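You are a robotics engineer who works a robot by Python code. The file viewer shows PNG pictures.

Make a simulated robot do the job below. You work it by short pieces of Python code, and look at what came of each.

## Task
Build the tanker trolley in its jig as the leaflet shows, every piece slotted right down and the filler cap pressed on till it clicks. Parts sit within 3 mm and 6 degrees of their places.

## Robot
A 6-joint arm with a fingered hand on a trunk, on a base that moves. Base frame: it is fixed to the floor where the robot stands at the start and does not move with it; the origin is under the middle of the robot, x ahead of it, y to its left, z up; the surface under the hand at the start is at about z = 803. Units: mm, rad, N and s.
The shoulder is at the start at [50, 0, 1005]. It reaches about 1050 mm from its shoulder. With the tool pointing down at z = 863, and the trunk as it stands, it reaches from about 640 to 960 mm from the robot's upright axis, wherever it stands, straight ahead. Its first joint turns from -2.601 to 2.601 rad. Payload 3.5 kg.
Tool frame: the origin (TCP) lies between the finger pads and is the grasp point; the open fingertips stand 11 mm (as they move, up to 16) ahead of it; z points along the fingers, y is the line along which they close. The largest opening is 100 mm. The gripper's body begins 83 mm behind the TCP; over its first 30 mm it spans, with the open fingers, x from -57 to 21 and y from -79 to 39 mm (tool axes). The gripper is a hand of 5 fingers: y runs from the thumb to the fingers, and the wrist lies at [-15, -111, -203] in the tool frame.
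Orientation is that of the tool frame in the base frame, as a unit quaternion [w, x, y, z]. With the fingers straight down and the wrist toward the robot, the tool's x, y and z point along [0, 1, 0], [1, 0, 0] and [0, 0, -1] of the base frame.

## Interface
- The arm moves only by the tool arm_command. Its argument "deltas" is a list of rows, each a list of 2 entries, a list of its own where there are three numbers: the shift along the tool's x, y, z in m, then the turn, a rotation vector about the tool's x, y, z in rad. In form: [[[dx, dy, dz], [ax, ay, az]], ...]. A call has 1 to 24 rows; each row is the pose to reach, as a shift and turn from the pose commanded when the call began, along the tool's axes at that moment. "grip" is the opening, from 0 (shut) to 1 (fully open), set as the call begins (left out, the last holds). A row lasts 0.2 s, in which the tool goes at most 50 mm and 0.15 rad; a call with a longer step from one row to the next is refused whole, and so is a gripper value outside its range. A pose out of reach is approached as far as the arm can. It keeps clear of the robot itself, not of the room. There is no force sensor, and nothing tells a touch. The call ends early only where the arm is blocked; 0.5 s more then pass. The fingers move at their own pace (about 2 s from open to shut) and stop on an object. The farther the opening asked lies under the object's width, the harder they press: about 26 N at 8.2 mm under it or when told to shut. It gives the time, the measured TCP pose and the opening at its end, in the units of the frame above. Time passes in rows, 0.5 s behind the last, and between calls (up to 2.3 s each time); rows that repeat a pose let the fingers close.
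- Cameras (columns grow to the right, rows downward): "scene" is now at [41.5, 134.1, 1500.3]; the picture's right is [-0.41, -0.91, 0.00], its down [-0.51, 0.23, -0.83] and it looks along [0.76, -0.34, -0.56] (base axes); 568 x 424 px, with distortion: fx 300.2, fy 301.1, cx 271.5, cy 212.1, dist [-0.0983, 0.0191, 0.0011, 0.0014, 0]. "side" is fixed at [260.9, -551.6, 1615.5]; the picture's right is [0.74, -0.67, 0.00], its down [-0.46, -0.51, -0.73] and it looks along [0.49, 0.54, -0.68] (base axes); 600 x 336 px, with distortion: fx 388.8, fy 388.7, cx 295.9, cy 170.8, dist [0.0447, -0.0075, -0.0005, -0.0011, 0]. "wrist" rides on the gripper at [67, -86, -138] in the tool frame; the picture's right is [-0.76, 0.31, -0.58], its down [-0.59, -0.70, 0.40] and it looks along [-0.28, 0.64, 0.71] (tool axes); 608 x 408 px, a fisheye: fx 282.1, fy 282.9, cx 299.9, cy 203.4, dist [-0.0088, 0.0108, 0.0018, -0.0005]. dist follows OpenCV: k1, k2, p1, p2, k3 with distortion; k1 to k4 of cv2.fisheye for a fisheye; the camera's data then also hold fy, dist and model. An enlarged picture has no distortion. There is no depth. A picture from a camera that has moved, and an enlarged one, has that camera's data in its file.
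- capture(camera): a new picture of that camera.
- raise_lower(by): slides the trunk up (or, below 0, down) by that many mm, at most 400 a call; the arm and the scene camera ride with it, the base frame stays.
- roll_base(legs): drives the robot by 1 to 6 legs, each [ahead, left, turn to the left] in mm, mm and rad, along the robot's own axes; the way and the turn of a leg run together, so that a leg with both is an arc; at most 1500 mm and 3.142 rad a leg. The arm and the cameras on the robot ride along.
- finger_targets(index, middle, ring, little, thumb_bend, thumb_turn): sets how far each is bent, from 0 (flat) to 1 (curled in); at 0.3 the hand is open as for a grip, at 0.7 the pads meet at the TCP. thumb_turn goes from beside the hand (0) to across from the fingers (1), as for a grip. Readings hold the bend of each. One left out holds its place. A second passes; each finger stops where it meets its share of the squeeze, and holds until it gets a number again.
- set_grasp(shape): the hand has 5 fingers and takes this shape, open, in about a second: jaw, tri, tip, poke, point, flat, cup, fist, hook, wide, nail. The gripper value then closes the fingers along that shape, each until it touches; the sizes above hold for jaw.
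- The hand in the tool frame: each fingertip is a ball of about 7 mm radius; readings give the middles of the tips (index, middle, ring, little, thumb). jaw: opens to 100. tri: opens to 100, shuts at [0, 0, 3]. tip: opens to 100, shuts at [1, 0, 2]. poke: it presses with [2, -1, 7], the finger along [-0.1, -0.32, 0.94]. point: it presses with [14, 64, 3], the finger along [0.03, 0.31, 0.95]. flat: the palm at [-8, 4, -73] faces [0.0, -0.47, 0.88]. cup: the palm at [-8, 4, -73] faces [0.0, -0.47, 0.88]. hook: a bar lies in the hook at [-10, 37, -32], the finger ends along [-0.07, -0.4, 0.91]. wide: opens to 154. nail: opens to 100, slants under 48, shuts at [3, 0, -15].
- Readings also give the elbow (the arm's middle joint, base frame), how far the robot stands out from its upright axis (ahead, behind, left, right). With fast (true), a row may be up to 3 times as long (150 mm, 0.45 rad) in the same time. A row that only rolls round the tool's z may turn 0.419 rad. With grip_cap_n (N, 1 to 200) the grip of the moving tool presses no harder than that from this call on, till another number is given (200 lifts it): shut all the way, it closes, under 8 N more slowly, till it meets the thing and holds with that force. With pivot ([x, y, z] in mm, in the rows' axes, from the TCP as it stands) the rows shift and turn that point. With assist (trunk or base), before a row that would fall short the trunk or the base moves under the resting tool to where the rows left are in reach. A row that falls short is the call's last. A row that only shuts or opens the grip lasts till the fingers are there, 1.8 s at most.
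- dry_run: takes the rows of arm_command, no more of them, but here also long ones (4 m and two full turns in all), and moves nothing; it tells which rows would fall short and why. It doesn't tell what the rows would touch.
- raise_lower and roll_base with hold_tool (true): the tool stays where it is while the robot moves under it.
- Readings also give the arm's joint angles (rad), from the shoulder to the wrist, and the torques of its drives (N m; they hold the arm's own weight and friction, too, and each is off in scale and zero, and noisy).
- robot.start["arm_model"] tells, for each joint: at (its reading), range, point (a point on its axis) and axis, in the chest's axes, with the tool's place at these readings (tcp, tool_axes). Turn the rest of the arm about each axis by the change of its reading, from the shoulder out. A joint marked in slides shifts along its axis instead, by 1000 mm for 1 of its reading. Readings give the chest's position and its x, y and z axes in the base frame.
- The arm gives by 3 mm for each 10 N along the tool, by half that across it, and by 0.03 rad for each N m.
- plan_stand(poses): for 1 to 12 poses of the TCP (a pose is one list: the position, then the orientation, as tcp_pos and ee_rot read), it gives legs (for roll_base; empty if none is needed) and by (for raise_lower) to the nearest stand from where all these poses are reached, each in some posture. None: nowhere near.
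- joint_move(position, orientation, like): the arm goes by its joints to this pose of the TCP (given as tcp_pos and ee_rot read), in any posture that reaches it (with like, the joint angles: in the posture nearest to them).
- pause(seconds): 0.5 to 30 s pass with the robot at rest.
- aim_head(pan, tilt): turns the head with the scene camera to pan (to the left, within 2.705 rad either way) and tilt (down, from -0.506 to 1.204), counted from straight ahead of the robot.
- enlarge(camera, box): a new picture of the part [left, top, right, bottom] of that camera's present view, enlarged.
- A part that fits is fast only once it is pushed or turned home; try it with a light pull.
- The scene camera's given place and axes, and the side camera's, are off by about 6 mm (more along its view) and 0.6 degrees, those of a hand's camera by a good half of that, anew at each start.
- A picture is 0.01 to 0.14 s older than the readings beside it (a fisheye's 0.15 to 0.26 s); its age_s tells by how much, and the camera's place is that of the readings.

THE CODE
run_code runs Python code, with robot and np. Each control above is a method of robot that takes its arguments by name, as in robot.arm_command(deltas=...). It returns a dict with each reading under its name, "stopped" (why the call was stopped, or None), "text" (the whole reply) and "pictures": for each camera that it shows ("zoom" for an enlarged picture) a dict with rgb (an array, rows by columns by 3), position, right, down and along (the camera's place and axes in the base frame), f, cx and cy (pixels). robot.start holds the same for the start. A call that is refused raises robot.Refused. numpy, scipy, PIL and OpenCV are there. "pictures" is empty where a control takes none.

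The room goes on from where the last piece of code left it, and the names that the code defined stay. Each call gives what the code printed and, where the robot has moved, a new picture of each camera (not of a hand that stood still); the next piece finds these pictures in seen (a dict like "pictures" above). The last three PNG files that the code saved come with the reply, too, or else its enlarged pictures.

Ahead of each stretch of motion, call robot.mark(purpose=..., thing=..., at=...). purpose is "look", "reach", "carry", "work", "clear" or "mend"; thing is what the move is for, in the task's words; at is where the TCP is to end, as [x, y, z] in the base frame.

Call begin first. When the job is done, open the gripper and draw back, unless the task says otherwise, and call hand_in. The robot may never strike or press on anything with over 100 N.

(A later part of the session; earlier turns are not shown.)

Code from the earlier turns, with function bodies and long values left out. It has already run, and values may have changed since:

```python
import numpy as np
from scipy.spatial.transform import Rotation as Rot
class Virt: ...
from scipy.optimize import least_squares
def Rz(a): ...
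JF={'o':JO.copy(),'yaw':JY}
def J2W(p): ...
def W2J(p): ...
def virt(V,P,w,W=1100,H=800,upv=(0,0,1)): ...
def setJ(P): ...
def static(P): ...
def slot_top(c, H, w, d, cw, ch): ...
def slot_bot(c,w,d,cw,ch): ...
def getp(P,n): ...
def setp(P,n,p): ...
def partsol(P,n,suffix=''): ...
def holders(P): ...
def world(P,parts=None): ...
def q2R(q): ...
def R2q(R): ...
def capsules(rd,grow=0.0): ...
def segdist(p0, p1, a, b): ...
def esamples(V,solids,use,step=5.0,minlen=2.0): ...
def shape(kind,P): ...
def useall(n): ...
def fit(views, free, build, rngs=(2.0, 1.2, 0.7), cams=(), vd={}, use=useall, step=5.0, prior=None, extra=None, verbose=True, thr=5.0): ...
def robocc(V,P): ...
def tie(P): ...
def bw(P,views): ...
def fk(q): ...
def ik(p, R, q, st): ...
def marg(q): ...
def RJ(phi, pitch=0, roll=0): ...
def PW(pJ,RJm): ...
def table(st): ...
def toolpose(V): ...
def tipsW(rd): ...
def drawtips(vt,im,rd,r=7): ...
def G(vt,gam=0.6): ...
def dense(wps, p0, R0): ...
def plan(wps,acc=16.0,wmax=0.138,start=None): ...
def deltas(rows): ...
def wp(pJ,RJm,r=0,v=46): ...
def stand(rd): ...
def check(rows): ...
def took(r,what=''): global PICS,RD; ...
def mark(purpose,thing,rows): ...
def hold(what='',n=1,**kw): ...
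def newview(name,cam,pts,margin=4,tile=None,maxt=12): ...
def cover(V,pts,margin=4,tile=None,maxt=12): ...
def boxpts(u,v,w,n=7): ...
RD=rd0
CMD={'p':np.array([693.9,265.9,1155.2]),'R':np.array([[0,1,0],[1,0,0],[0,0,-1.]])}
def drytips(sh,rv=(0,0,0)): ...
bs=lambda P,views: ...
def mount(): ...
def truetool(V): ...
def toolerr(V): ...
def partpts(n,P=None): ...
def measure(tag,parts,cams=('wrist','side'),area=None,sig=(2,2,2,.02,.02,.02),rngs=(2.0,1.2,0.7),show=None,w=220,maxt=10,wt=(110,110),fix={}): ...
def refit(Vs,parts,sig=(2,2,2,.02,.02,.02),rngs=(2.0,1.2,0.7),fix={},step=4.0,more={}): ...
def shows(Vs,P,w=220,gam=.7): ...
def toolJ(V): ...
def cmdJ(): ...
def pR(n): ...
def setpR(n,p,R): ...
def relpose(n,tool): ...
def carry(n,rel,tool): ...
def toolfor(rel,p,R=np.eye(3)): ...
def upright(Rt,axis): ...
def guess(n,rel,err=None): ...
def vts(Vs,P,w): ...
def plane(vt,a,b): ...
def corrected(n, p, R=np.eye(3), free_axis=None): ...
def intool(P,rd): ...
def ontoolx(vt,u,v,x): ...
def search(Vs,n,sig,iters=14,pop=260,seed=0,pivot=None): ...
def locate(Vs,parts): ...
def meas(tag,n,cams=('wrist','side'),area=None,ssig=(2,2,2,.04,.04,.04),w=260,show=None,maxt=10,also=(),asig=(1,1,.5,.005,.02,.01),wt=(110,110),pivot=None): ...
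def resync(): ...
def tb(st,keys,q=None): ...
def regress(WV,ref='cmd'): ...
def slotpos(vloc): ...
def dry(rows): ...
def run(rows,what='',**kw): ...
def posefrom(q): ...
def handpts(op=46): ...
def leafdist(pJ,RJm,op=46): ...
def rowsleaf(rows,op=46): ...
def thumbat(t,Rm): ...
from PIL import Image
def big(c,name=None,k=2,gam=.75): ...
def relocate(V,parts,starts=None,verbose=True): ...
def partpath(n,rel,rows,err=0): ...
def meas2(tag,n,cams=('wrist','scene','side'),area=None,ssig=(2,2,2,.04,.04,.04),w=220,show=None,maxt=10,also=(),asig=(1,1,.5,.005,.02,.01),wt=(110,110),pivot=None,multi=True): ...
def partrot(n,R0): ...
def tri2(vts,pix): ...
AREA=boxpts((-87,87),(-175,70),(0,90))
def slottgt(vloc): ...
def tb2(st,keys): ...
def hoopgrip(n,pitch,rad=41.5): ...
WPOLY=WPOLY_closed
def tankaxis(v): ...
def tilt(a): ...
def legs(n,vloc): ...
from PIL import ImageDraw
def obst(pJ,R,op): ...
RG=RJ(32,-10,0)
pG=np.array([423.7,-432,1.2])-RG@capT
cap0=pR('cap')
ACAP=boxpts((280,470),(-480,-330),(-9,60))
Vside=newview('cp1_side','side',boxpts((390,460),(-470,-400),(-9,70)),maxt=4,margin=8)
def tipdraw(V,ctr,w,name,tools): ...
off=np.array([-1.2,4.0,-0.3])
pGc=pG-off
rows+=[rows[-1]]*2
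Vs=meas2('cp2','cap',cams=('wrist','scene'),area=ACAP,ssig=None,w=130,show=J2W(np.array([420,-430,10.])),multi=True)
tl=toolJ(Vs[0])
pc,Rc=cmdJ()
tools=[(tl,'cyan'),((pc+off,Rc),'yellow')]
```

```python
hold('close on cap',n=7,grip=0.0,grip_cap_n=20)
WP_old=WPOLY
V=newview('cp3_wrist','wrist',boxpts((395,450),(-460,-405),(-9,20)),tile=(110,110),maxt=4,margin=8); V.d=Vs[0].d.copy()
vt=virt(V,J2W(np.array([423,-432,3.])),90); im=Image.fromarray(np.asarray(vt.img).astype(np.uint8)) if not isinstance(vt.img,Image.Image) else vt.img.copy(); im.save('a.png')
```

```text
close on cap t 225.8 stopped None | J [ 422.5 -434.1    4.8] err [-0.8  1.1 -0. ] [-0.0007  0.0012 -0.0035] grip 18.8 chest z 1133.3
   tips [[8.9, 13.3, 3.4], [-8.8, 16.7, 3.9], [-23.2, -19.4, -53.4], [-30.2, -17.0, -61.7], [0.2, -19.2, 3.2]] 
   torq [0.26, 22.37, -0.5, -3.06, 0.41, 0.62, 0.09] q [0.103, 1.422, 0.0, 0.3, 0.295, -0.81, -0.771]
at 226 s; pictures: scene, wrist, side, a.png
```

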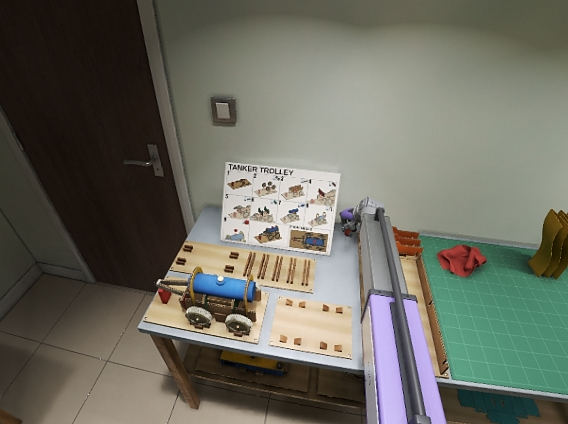

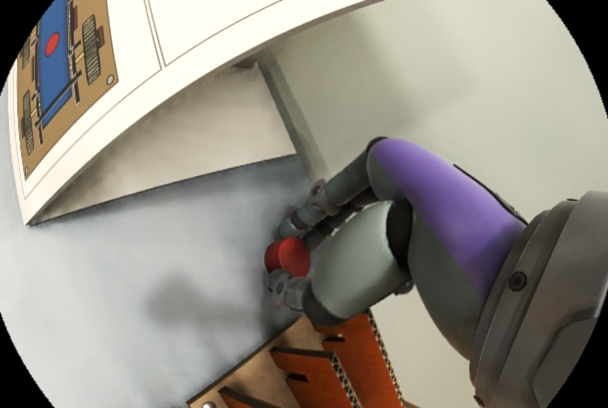

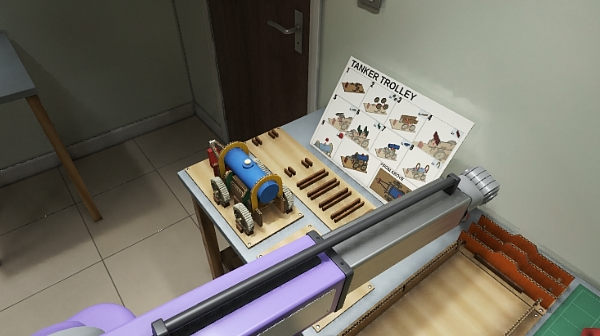

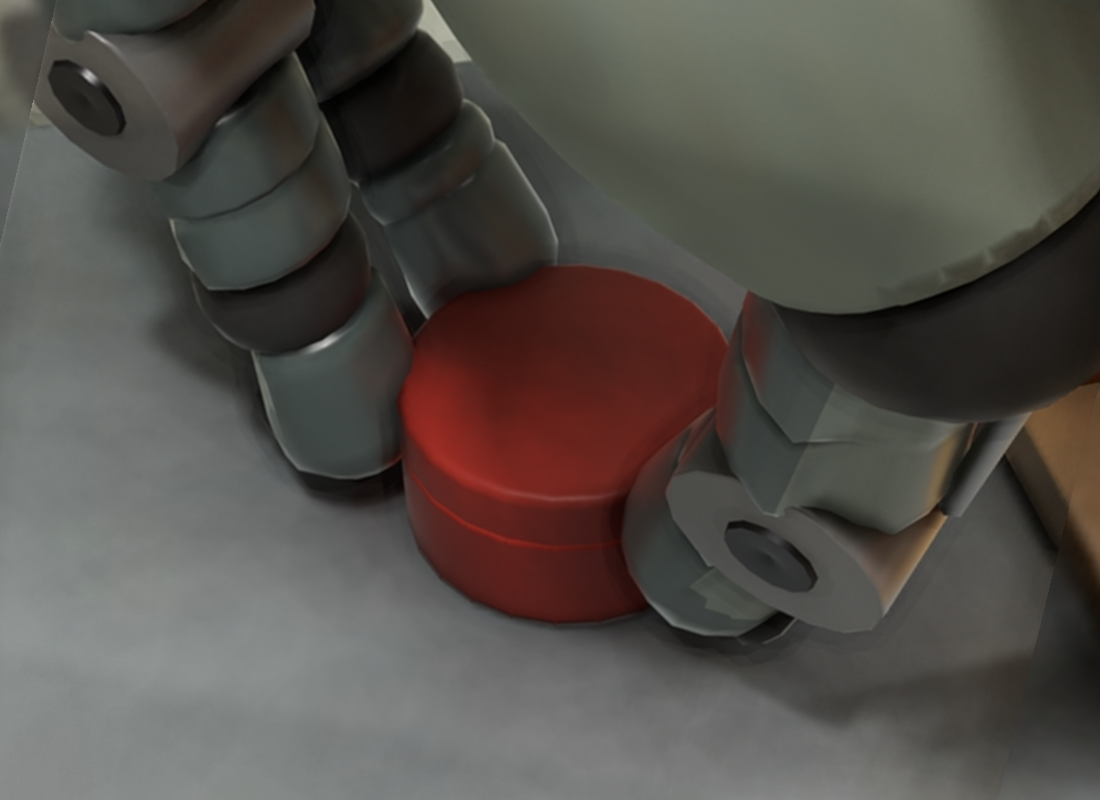

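```python
RN=RJ(3,-10,0)
capRel=(np.array([-3.0,-0.9,3.5])+RG.T@np.array([0,0,-10.0]),RG.T)   # cap bottom centre in the tool frame
pn,Rn=pR('tank'); print(pn,Rn.round(3))
neck=pn+Rn@np.array([0,0,153.7-71.0]); print('neck top',neck)
pH=neck+np.array([0,0,12.])-RN@capRel[0]-np.array([-1.0,2.0,0]); print(pH)
p0,R0=cmdJ()
rows=plan([wp(p0+np.array([0,0,14.]),RG,r=0,v=14),wp(p0+np.array([-4,0,75.]),RG,r=30,v=34),wp(np.array([290,-400,170.]),RJ(26,-10,0),r=70),wp(pH+np.array([45,-25,38.]),RN,r=28,v=44),wp(pH,RN,v=20)])
rows+=[rows[-1]]*2
print(len(rows))
for p,R in rows:
    pj=W2J(p); Rj=Rz(JF['yaw']).T@R; print(pj.round(0),round(np.degrees(np.arctan2(Rj[1,1],Rj[0,1]))),float(leafdist(pj,Rj,24)[0]),obst(pj,Rj,24))
print(dry(rows[:24])); check(rows)
```

```text
[  1.04499338 -59.11611572  71.11164085] [[-0.006 -1.    -0.025]
 [ 1.    -0.006 -0.003]
 [ 0.003 -0.025  1.   ]]
neck top [ -1.00590815 -59.38043162 153.78578397]
[  0.70642772 -57.77601924 178.71166657]
22
[ 423. -435.   12.] 32 50.5 (9.9, [-24.0, -17.0, -41.0], 14.3)
[ 423. -435.   28.] 32 49.6 (14.1, [0.0, -35.0, -20.0], 14.9)
[ 420. -435.   57.] 32 41.4 (25.1, [0.0, -24.0, -2.0], 17.2)
[ 403. -431.   91.] 31 28.4 (46.9, [0.0, -21.0, 2.0], 34.7)
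[ 367. -421.  116.] 30 16.4 (73.8, [0.0, -21.0, 2.0], 69.6)
[ 331. -410.  141.] 28 24.0 (105.0, [0.0, -21.0, 2.0], 105.0)
[ 296. -392.  161.] 26 50.8 (135.0, [0.0, -21.0, 2.0], 139.5)
[ 265. -365.  174.] 24 82.3 (163.0, [0.0, -21.0, 2.0], 170.4)
[ 238. -332.  180.] 21 109.0 (191.6, [0.0, -21.0, 2.0], 196.8)
[ 212. -298.  185.] 19 133.8 (221.8, [0.0, -21.0, 2.0], 222.3)
[ 185. -264.  190.] 16 158.5 (253.2, [0.0, -21.0, 2.0], 248.0)
[ 159. -230.  195.] 14 183.2 (285.5, [0.0, -21.0, 2.0], 273.7)
[ 133. -197.  200.] 11 208.1 (317.7, [-9.0, 19.0, 4.0], 299.5)
[ 107. -163.  205.] 9 233.0 (349.4, [-9.0, 19.0, 4.0], 325.4)
[  81. -129.  210.] 6 257.9 (380.6, [-44.0, 8.0, -46.0], 351.3)
[ 55. -96. 214.] 4 282.2 (409.9, [-44.0, 8.0, -46.0], 377.0)
[ 34. -77. 206.] 3 296.7 (422.3, [-44.0, 8.0, -46.0], 398.4)
[ 19. -68. 195.] 3 303.6 (424.5, [-44.0, 8.0, -46.0], 412.9)
[  6. -61. 183.] 3 309.5 (426.6, [-44.0, 8.0, -46.0], 426.3)
[  1. -58. 179.] 3 311.9 (427.7, [-44.0, 8.0, -46.0], 431.6)
[  1. -58. 179.] 3 311.9 (427.7, [-44.0, 8.0, -46.0], 431.6)
[  1. -58. 179.] 3 311.9 (427.7, [-44.0, 8.0, -46.0], 431.6)
every row is in reach
rows 22 joint margins [1.752 0.67  0.035 2.276 0.648 2.189]
at 226 s; pictures: scene, wrist, side
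```

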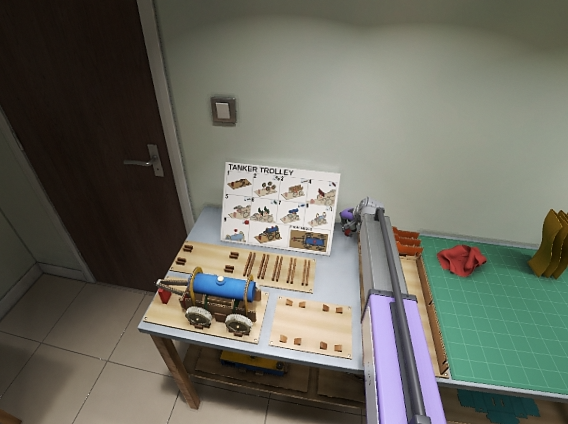

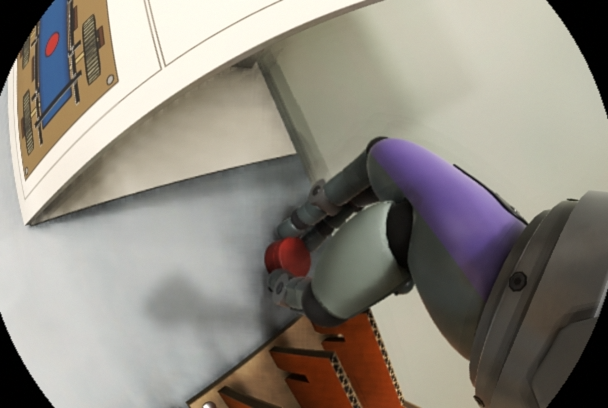

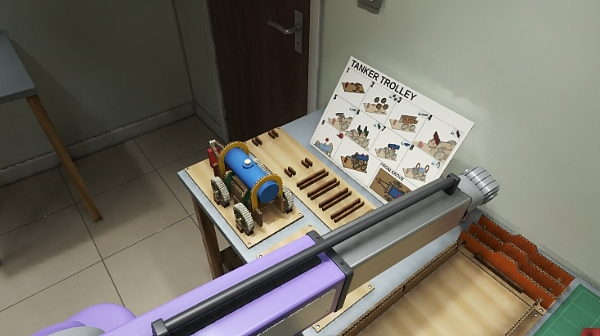

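```python
rows=plan([wp(p0+np.array([0,0,14.]),RG,r=0,v=14),wp(p0+np.array([-4,0,75.]),RG,r=30,v=34),wp(np.array([285,-435,165.]),RJ(27,-10,0),r=70),wp(pH+np.array([40,-25,38.]),RN,r=26,v=45),wp(pH,RN,v=20)])
rows+=[rows[-1]]*2
print(len(rows),rowsleaf(rows,24)); assert len(rows)<=24 and rowsleaf(rows,24)[0]>27
mark('carry','filler cap',J2W(pH-np.array([0,0,19.]))); run(rows,'carry cap')
big('wrist','a.png'); big('side','b.png')
```

```text
22 (np.float64(30.8), [9.0, 28.0, -64.0])
carry cap t 231.5 stopped None | J [  0.1 -57.4 178.2] err [-0.6  0.4 -0.6] [-0.0025  0.0015 -0.0017] grip 17.6 chest z 1134.9
   tips [[9.2, 12.8, 4.2], [-10.1, 16.7, 2.6], [-22.2, -19.2, -54.9], [-32.2, -16.7, -63.3], [0.3, -19.5, 3.7]] 
   torq [0.46, 15.95, -0.58, 3.02, -0.61, 0.38, 0.07] q [-0.799, 1.679, 0.0, 0.061, -0.583, -1.353, 0.803]
at 232 s; pictures: scene, wrist, side, a.png, b.png
```

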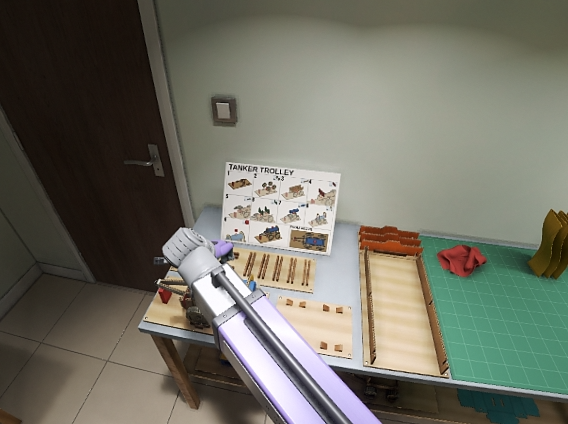

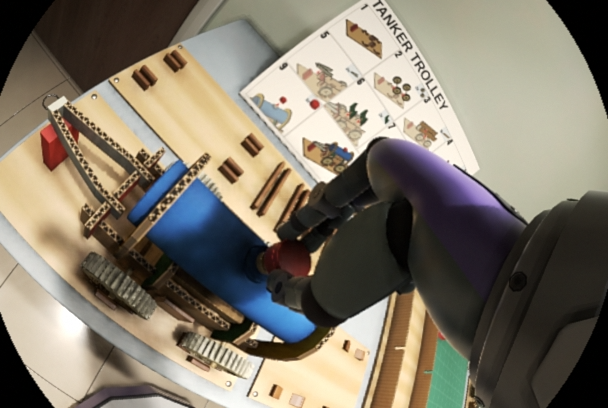

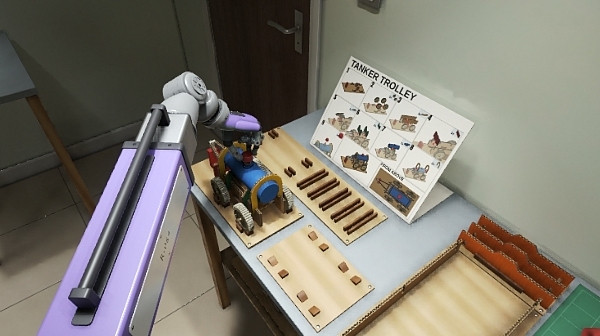

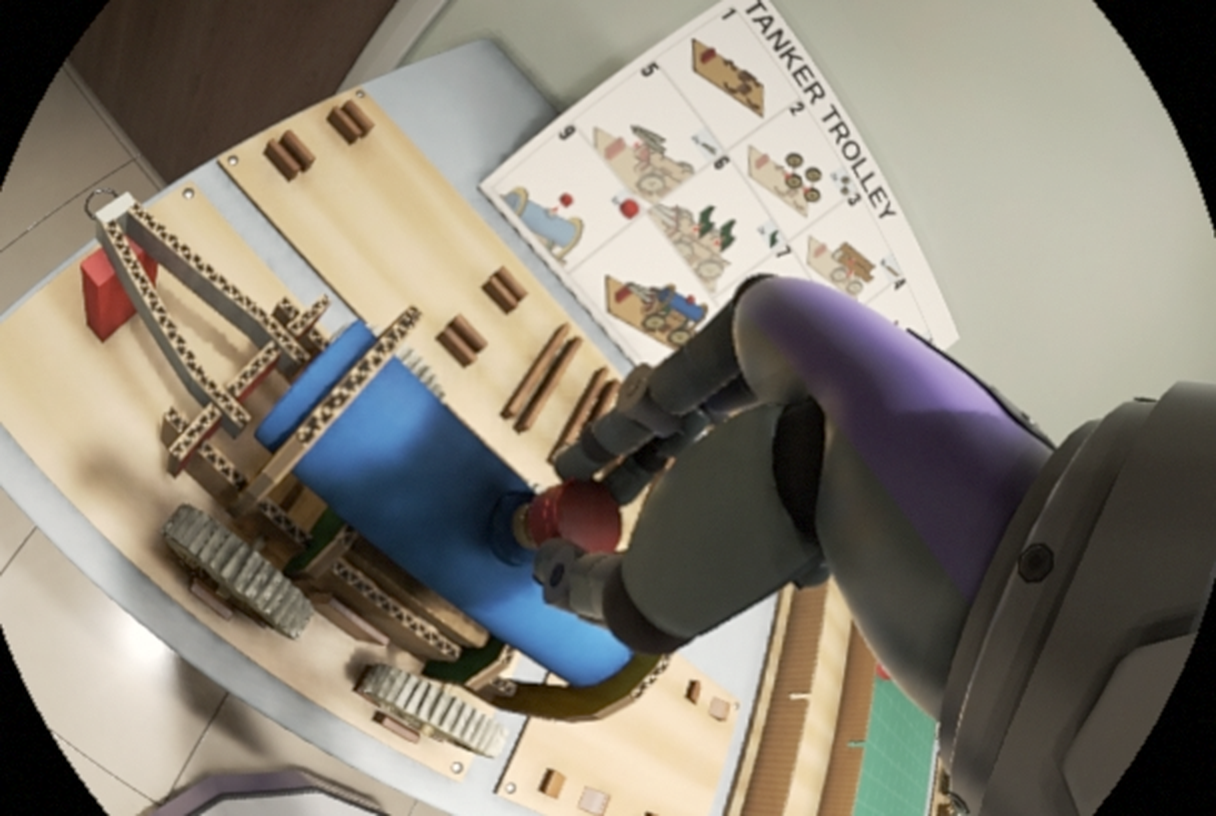

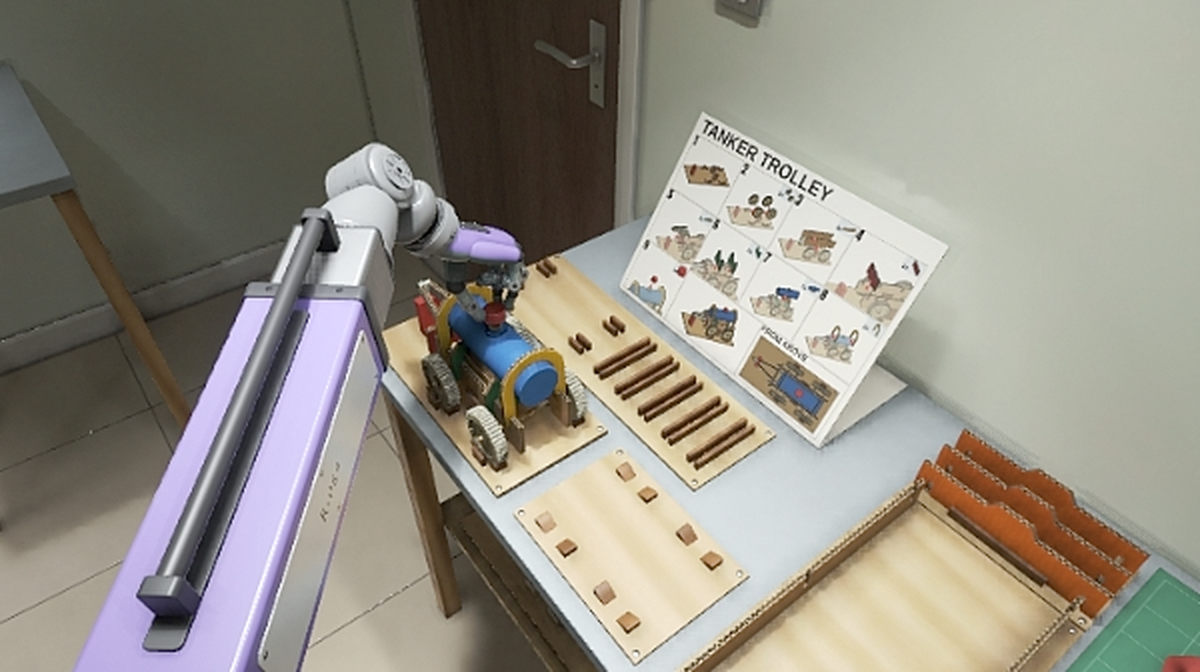

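```python
carry('cap',capRel,cmdJ()); capGuess=pR('cap'); tank0=pR('tank')
Vs=meas2('cp4','tank',cams=('wrist','side'),area=AREA,ssig=None,w=80,show=J2W(np.array([0,-59,165.])),multi=True)
def vimg(V,ctr,w,gam=0.6):
    vt=virt(V,J2W(np.array(ctr,float)),w)
    a=np.asarray(vt.img).astype(float); a=(255*(a/255)**gam).astype(np.uint8); return vt,Image.fromarray(a)
for V,nm in zip(Vs,('a.png','b.png')):
    vt,im=vimg(V,(0,-59,165),70); im.save(nm)
print(pR('tank'))
```

```text
cp4_wrist n 2528 med|r| 0.7 in 0.71 d [-1.0098  0.1018  0.9451  0.0007  0.0001 -0.0008]
cp4_side n 2670 med|r| 0.6 in 0.8 d [ 0.0242  0.0126 -0.0595 -0.     -0.      0.0001]
tank [  1.08 -59.19  70.94] [-0.0175 -0.0172  1.5741] sd [0.07, 0.17, 0.11, 0.0023, 0.002, 0.0011] [185, 206]
true tool [  1.18 -57.21 177.77] minus cmd [ 0.47  0.56 -0.94] [-0.0031  0.0012 -0.0018]
(array([  1.08271789, -59.19338081,  70.93934701]), array([[-0.00340894, -0.99974941, -0.02212445],
       [ 0.99999417, -0.00341294,  0.00014304],
       [-0.00021851, -0.02212383,  0.99975521]]))
at 232 s; pictures: a.png, b.png
```

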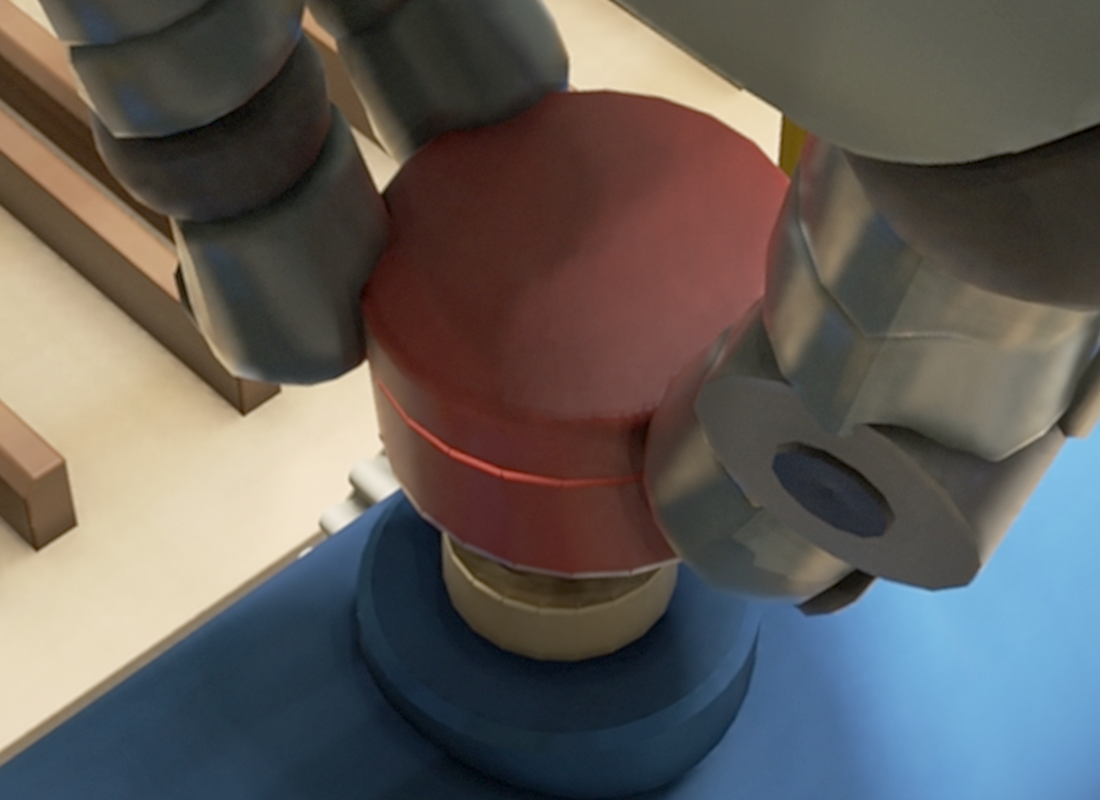

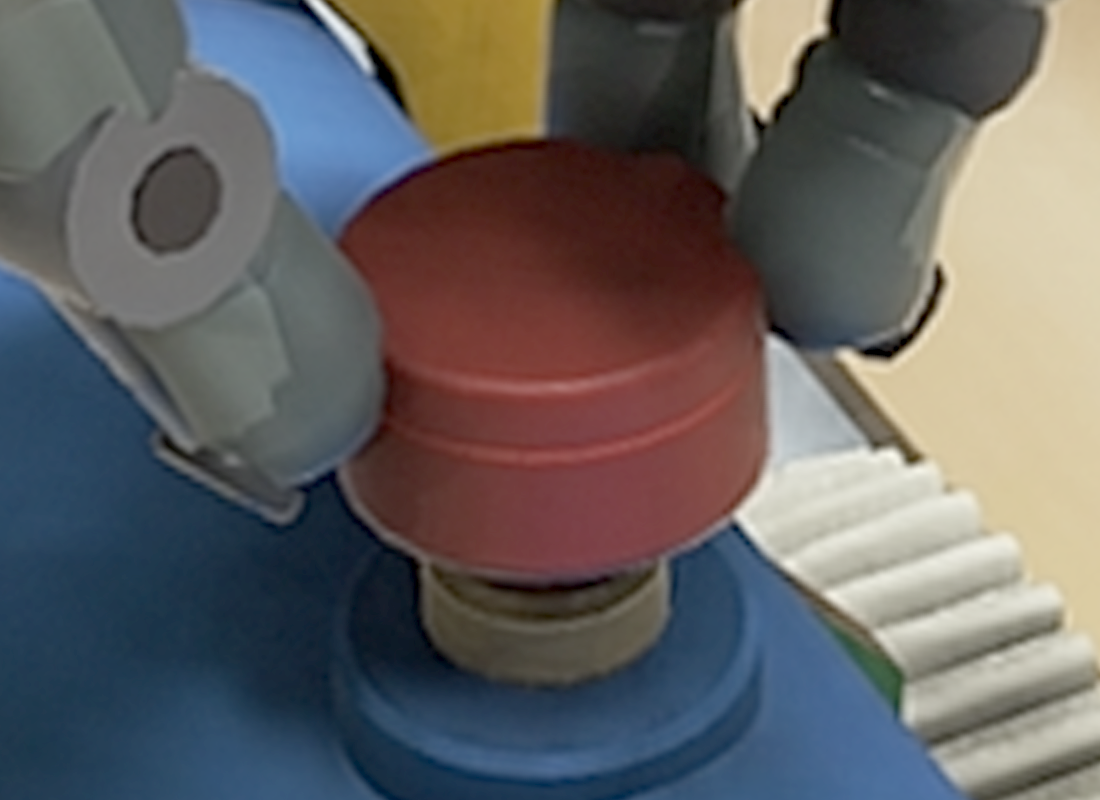

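```python
TH=np.linspace(0,2*np.pi,720,endpoint=False)
def circW(p,R,r,h): return J2W(p+np.c_[r*np.cos(TH),r*np.sin(TH),np.full(720,h)]@R.T)
def cdist(vt,P,pts):
    q=vt.proj(P); c=q.mean(0); out=[]
    for x in np.array(pts,float):
        i=np.argmin(((q-x)**2).sum(1)); t=q[(i+1)%720]-q[i-1]; n=np.array([t[1],-t[0]])/np.linalg.norm(t)
        if n@(q[i]-c)<0: n=-n
        out.append(n@(x-q[i]))
    return np.array(out)
def Rab(a,b): return Rot.from_rotvec([a,b,0]).as_matrix()
vA=[vimg(V,(0,-59,165),70)[0] for V in Vs]
obs=[dict(bot=[(383,445),(405,490),(440,530),(480,553),(520,570),(570,577),(630,574),(675,562)],seam=[(380,388),(410,425),(447,452),(500,473),(555,484),(600,484),(640,480)],far=[(384,195),(402,165),(570,92),(610,90),(660,98),(715,120),(760,150),(790,180)],
  nb=[(445,580),(465,620),(500,648),(560,660),(620,648),(660,615),(675,580)],nt=[(450,545),(480,585),(520,604),(560,609),(610,602),(650,582)]),
 dict(bot=[(340,478),(360,515),(410,553),(470,575),(540,583),(610,575),(680,550),(735,510),(765,460)],seam=[(400,428),(470,452),(540,459),(610,452),(680,428),(740,388)],far=[(345,228),(385,190),(440,160),(500,143),(550,139)],
  nb=[(422,620),(445,660),(490,680),(545,687),(600,678),(650,650),(670,600)],nt=[(430,580),(480,612),(540,622),(600,612),(650,580)])]
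Rn=Rab(0,-0.023)
def res(x):
    p,R=x[:3],Rab(x[3],x[4]); o=[]
    for vt,ob in zip(vA,obs):
        o+=[cdist(vt,circW(p,R,x[5],0),ob['bot']),cdist(vt,circW(p,R,x[5],x[6]),ob['seam']),cdist(vt,circW(p,R,x[7],x[8]),ob['far'])]
        o+=[cdist(vt,circW(x[9:12],Rn,x[12],0),ob['nb']),cdist(vt,circW(x[9:12],Rn,x[12],x[13]),ob['nt'])]
    o.append([(x[5]-13.76)*15,(x[7]-13.4)*8,(x[8]-14.2)*8]); return np.concatenate(o)
x0=np.r_[0,-59,165,0,0,13.76,8,13.4,14.2,-1,-59.2,146.2,7.96,7]
s=least_squares(res,x0); print(s.x.round(3),np.sqrt(np.mean(s.fun**2)).round(2)); C=np.linalg.inv(s.jac.T@s.jac)*np.mean(s.fun**2); print(np.sqrt(np.diag(C)).round(3))
x=s.x
def drawfit(vts,Vs_,ctr,w,x,names=('a.png','b.png')):
    for V,nm in zip(Vs_,names):
        vt,im=vimg(V,ctr,w); d=ImageDraw.Draw(im); p,R=x[:3],Rab(x[3],x[4])
        for P,c in ((circW(p,R,x[5],0),'cyan'),(circW(p,R,x[5],x[6]),'cyan'),(circW(p,R,x[7],x[8]),'cyan'),(circW(x[9:12],Rn,x[12],0),'yellow'),(circW(x[9:12],Rn,x[12],x[13]),'yellow')):
            for q in vt.proj(P)[::10]: d.ellipse([q[0]-1,q[1]-1,q[0]+1,q[1]+1],fill=c)
        im.save(nm)
drawfit(vA,Vs,(0,-59,165),70,x)
```

```text
[ -1.213 -61.893 163.603  -0.086  -0.001  13.792   9.48   13.61   14.386  -0.579 -59.494 148.194   7.964   5.649] 1.56
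[0.06  0.042 0.085 0.003 0.005 0.05  0.065 0.084 0.117 0.041 0.036 0.093 0.048 0.078]
at 232 s; pictures: a.png, b.png
```

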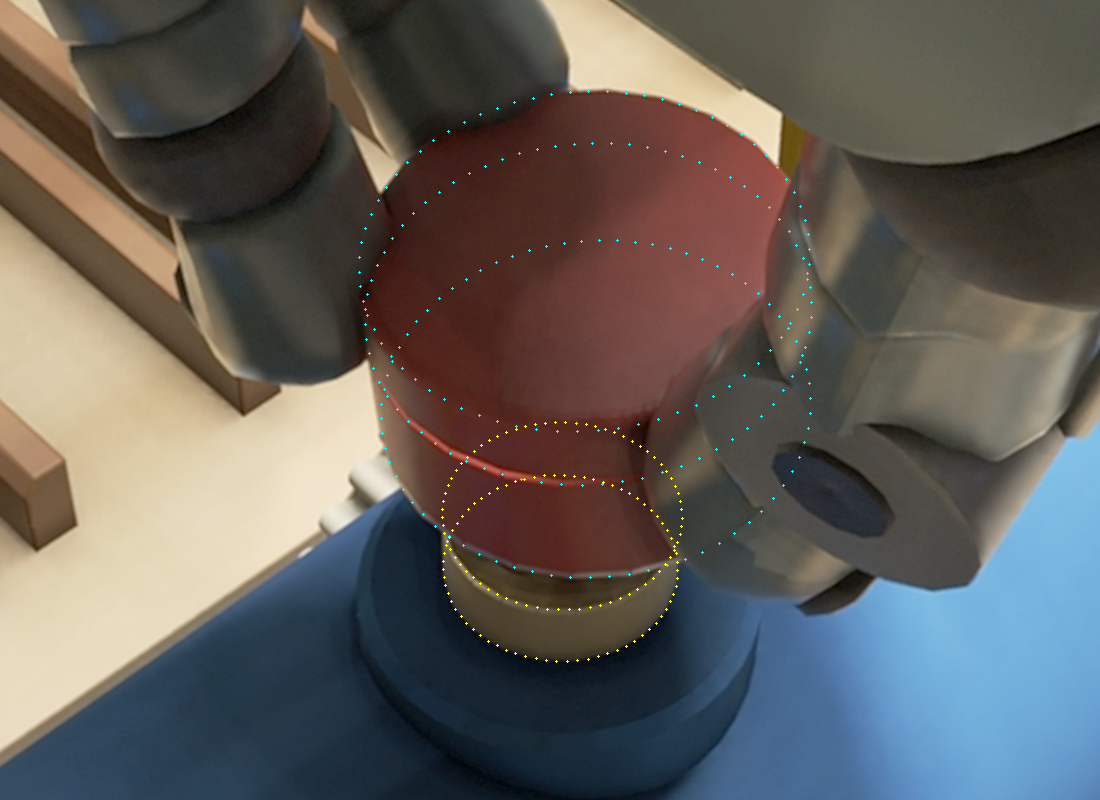

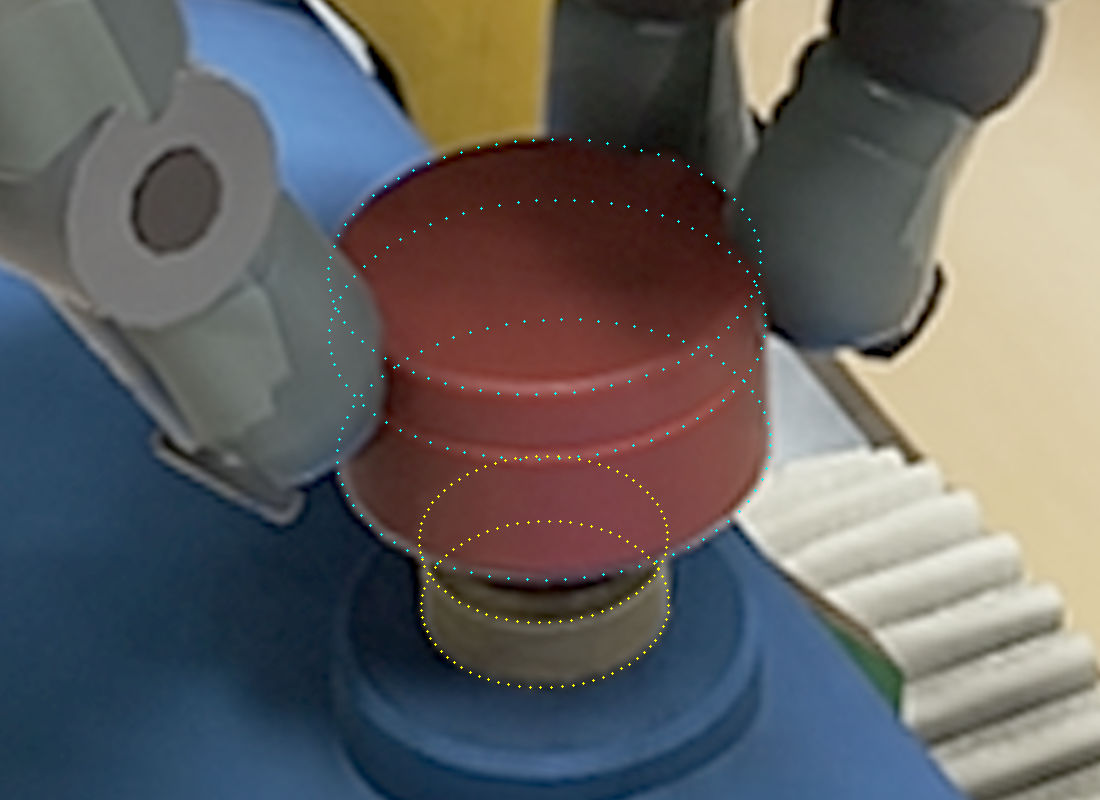

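```python
NB=x[9:12].copy(); capx=x.copy()
setpR('cap',x[:3],Rab(x[3],x[4]))
pt,Rt=corrected('cap',NB+Rn@np.array([0,0,9.3]),Rn); print(pt,cmdJ()[0])
rows=plan([wp(pt,Rt,v=5)],wmax=0.05); rows+=[rows[-1]]*2; print(len(rows))
run(rows,'centre cap')
def capviews(tag,ctr=(0,-59,160),w=70):
    global Vs,vA
    Vs=meas2(tag,'tank',cams=('wrist','side'),area=AREA,ssig=None,w=80,show=J2W(np.array(ctr,float)),multi=True)
    vA=[]
    for V,nm in zip(Vs,('a.png','b.png')):
        vt,im=vimg(V,ctr,w); vA.append(vt); im.save(nm)
setpR('cap',NB+Rn@np.array([0,0,9.3]),Rn)
capviews('cp5')
xg=capx.copy(); xg[:3]=NB+Rn@np.array([0,0,9.3]); xg[3:5]=[0,-0.023]
drawfit(vA,Vs,(0,-59,160),70,xg)
```

```text
[  0.79351355 -56.69077782 172.93672451] [  0.70642772 -57.77601924 178.71166657]
7
centre cap t 233.1 stopped None | J [ -0.3 -56.5 174. ] err [-1.1  0.2  1. ] [-0.0021  0.0033 -0.0018] grip 20.1 chest z 1134.9
   tips [[8.8, 13.9, 3.8], [-9.3, 16.9, 4.3], [-22.2, -19.2, -54.9], [-32.2, -16.7, -63.3], [-0.8, -18.0, 3.6]] 
   torq [0.13, 15.68, -0.56, 3.11, -0.55, 0.47, 0.08] q [-0.785, 1.669, 0.0, 0.044, -0.548, -1.269, 0.845]
cp5_wrist n 2734 med|r| 0.91 in 0.66 d [ 0.4542 -0.1794  1.5161 -0.0003 -0.0001 -0.0008]
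cp5_side n 2636 med|r| 0.59 in 0.81 d [ 0.01    0.0222 -0.0684 -0.     -0.      0.0001]
tank [  1.13 -59.72  71.15] [-0.0269 -0.015   1.5709] sd [0.07, 0.16, 0.12, 0.0019, 0.002, 0.001] [171, 190]
true tool [  0.75 -56.45 172.23] minus cmd [-0.04  0.24 -0.7 ] [ 0.0015  0.0036 -0.0028]
at 233 s; pictures: scene, wrist, side, a.png, b.png
```

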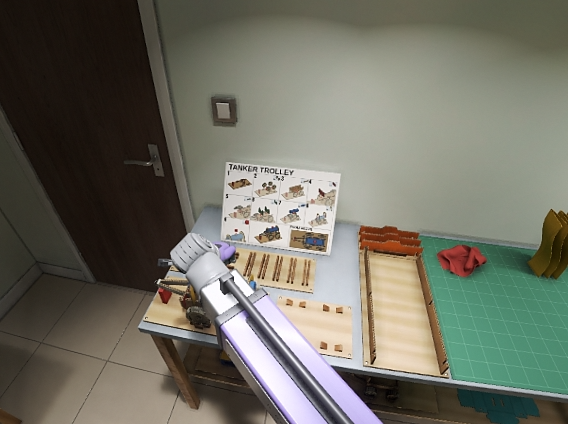

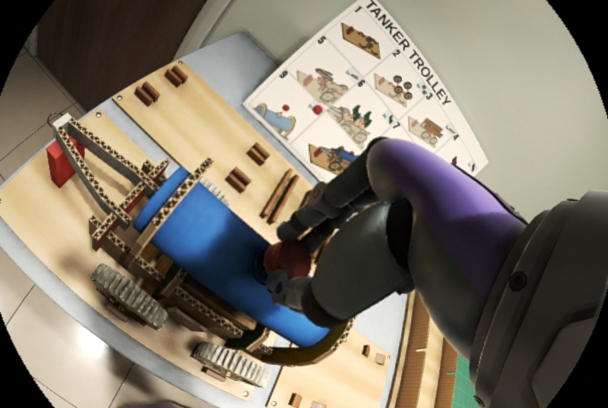

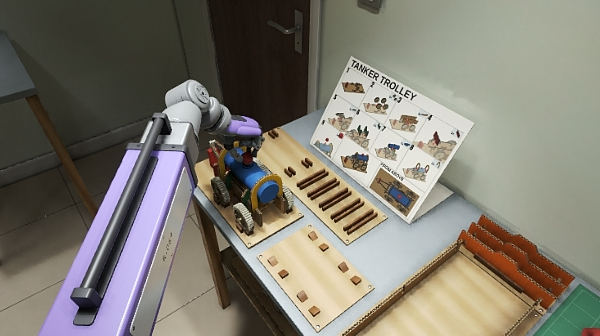

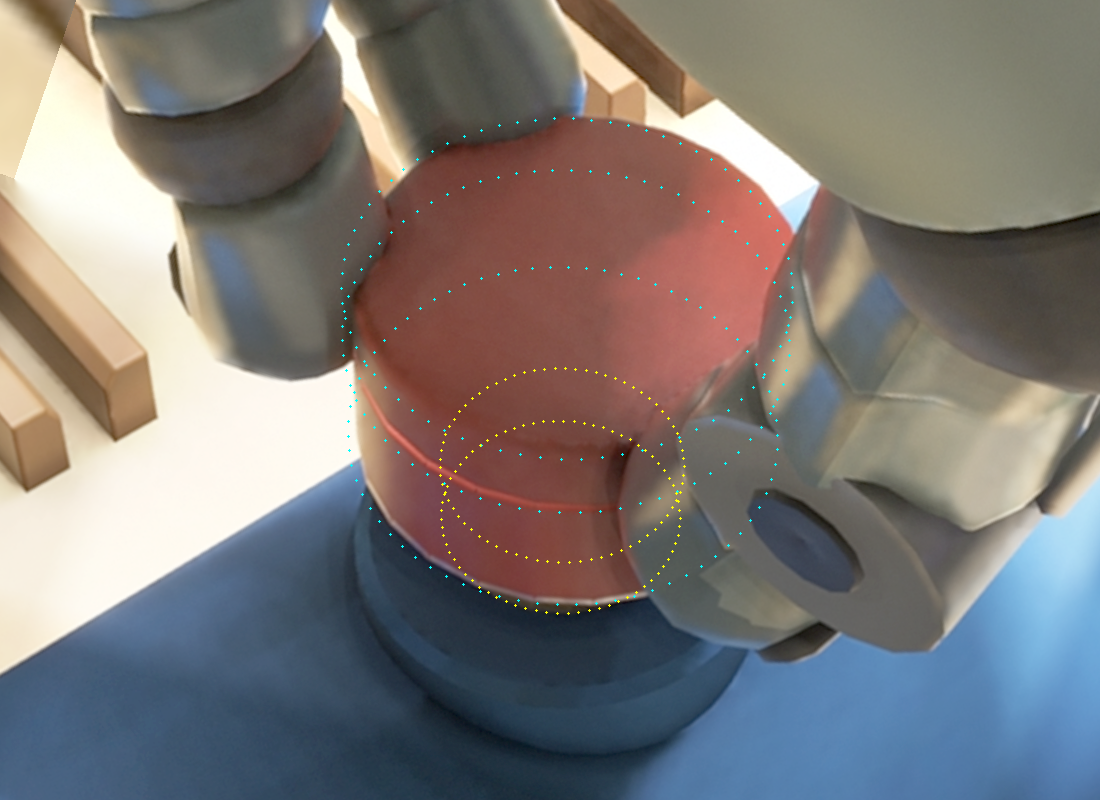

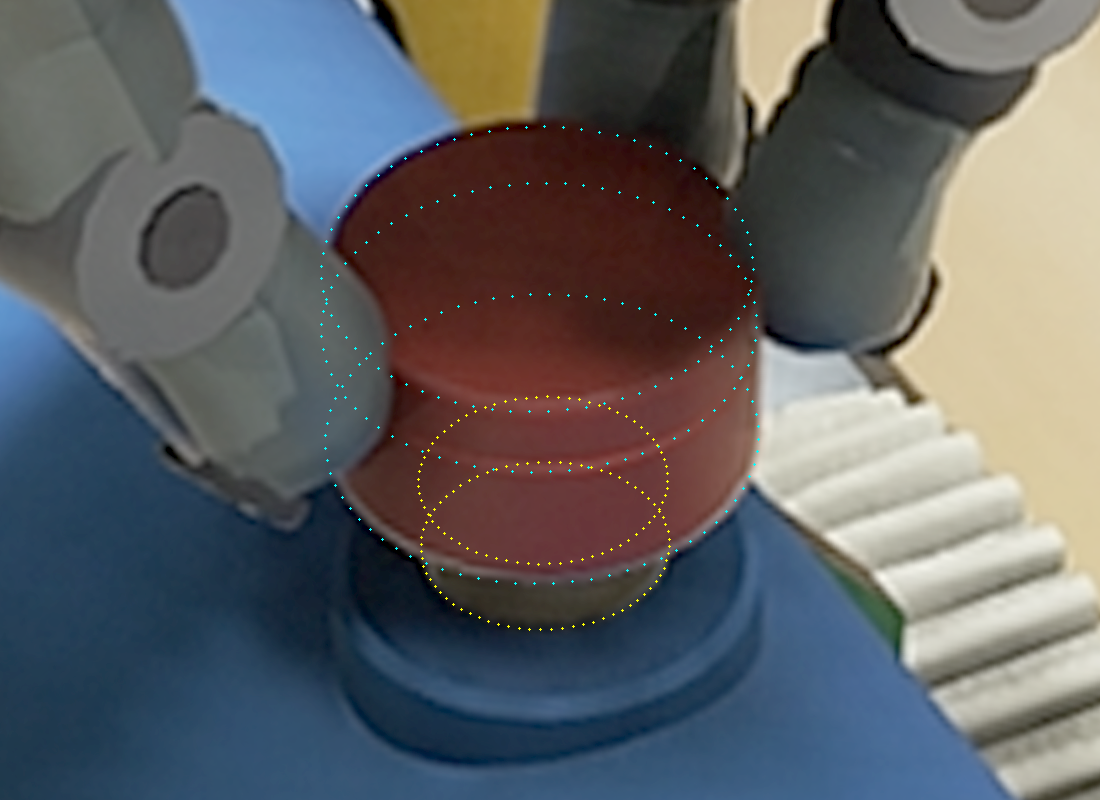

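```python
print(RD['joint torques']); TQ0=np.array(RD['joint torques'])
pc,Rc=cmdJ(); ax=Rn[:,2]; pA=pc+np.array([0.15,0.5,0])
rows=[(J2W(pA-ax*d),CMD['R'].copy()) for d in (1.5,4,6.5,9,11.5,11.5,11.5)]
mark('work','filler cap',rows); run(rows,'press cap 1')
setpR('cap',NB+Rn@np.array([0,0,0.5]),Rn)
capviews('cp6',(0,-59,155))
xg[:3]=NB; drawfit(vA,Vs,(0,-59,155),70,xg)
```

```text
[0.13, 15.68, -0.56, 3.11, -0.55, 0.47, 0.08]
press cap 1 t 234.6 stopped None | J [  0.1 -56.  163.4] err [-1.1  0.2  1.9] [-0.0021  0.0033 -0.0018] grip 19.2 chest z 1134.9
   tips [[8.6, 12.5, 3.0], [-9.5, 16.4, 4.4], [-22.2, -19.2, -54.9], [-32.2, -16.7, -63.3], [0.3, -18.7, 2.5]] 
   torq [0.35, 13.49, -0.49, 2.07, -0.36, 0.32, 0.08] q [-0.785, 1.648, 0.0, 0.044, -0.553, -1.251, 0.855]
cp6_wrist n 2321 med|r| 0.79 in 0.7 d [ 0.1936  0.3908  0.705   0.0004 -0.0008 -0.0006]
cp6_side n 2546 med|r| 0.61 in 0.8 d [-0.0508 -0.0054 -0.091  -0.     -0.      0.0001]
tank [  0.63 -59.45  71.17] [-0.0156 -0.0068  1.5708] sd [0.08, 0.15, 0.14, 0.0021, 0.0025, 0.0011] [166, 154]
true tool [  1.7  -55.72 161.75] minus cmd [0.5  0.47 0.31] [ 0.0008  0.0027 -0.0026]
at 235 s; pictures: scene, wrist, side, a.png, b.png
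```

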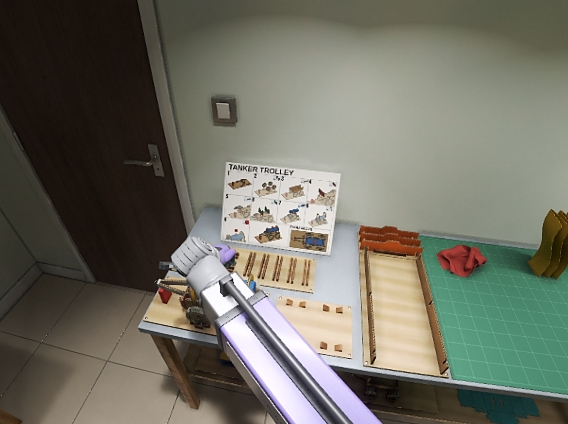

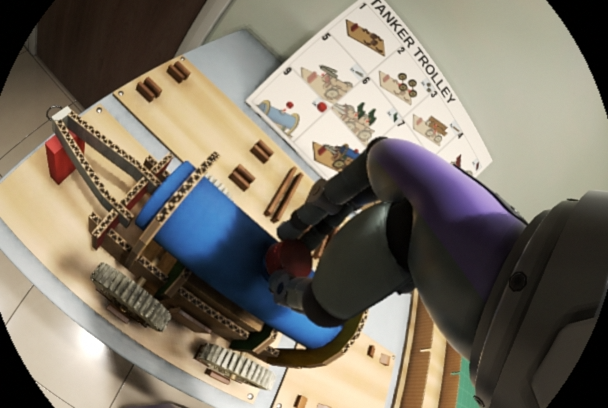

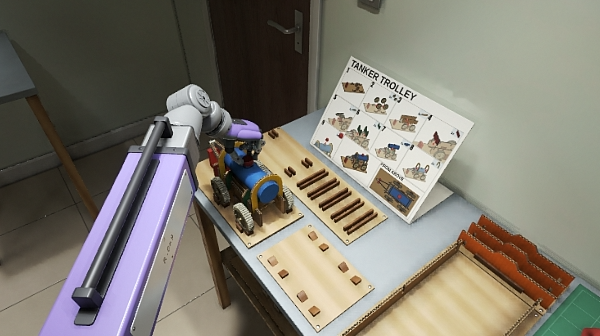

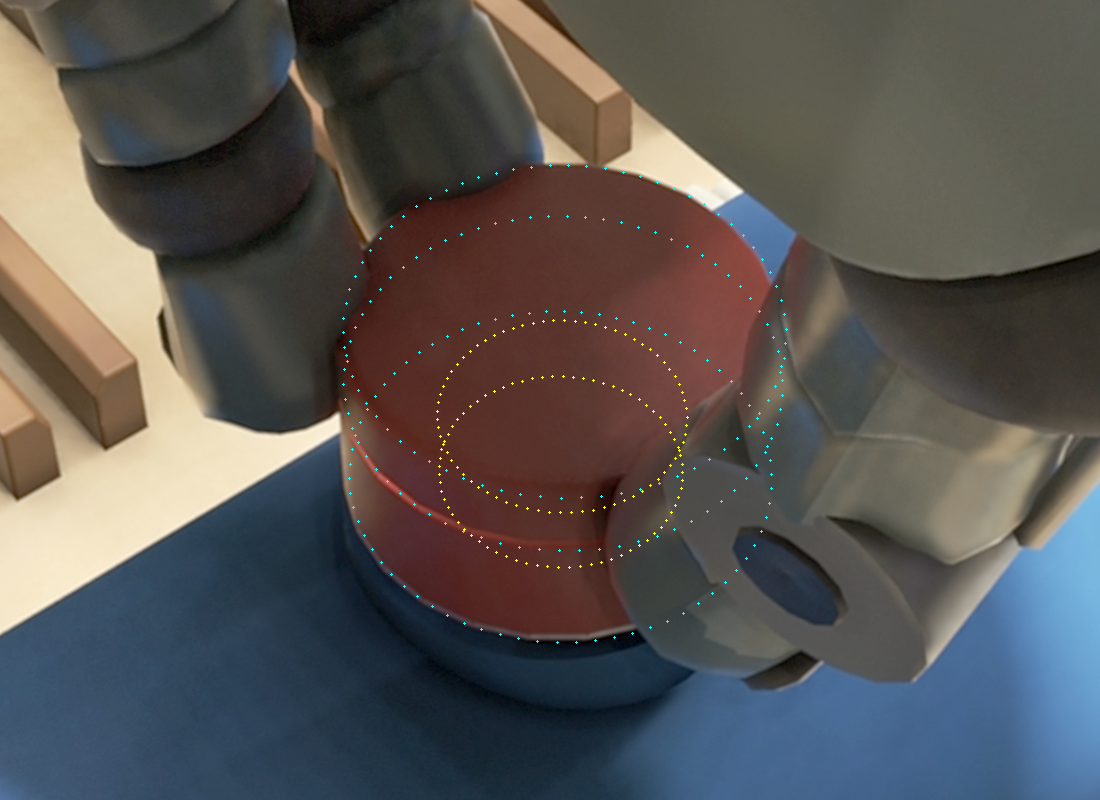

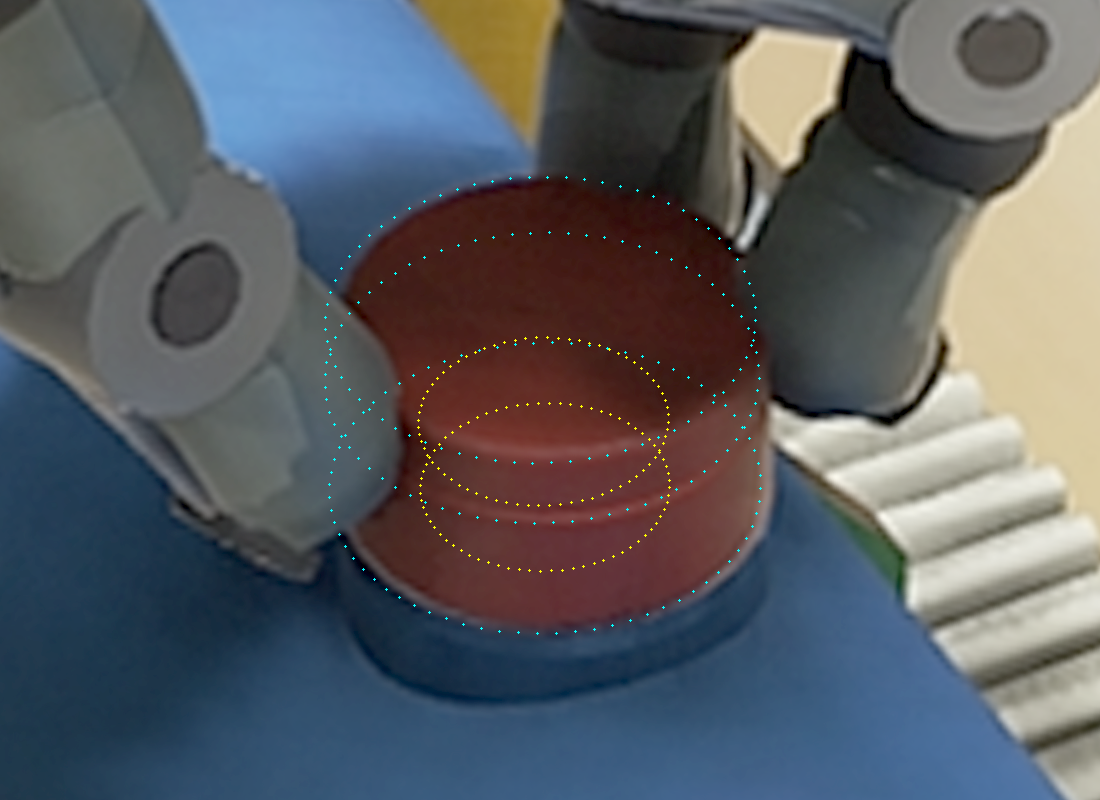

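```python
pc,Rc=cmdJ(); pSeat=pc.copy()
rows=[(J2W(pc+np.array([-0.2,0,-d])),CMD['R'].copy()) for d in (2.5,5,7,7,7)]
run(rows,'press cap 2')
capviews('cp7',(0,-59,155))
drawfit(vA,Vs,(0,-59,155),70,xg)
```

```text
press cap 2 t 235.7 stopped None | J [  0.4 -56.  159.6] err [-0.6  0.2  5.1] [ 0.0013 -0.0049 -0.0013] grip 19.2 chest z 1134.9
   tips [[8.0, 14.3, 3.0], [-10.9, 15.9, 4.0], [-22.2, -19.2, -54.9], [-32.2, -16.7, -63.3], [-0.3, -18.3, 2.0]] 
   torq [1.06, 8.4, -0.55, 1.12, 0.31, -0.55, -0.01] q [-0.785, 1.641, 0.0, 0.044, -0.559, -1.241, 0.86]
cp7_wrist n 2335 med|r| 0.85 in 0.68 d [-0.153   1.1102  1.379  -0.0009 -0.0002 -0.001 ]
cp7_side n 2530 med|r| 0.66 in 0.78 d [-0.0711 -0.0223 -0.0973 -0.     -0.      0.0001]
tank [  0.41 -58.97  70.41] [-0.0029 -0.0007  1.5711] sd [0.1, 0.15, 0.16, 0.0025, 0.0027, 0.0011] [158, 150]
true tool [  1.21 -55.79 158.97] minus cmd [0.2  0.4  4.53] [ 0.0019 -0.0031  0.    ]
at 236 s; pictures: scene, wrist, side, a.png, b.png
```

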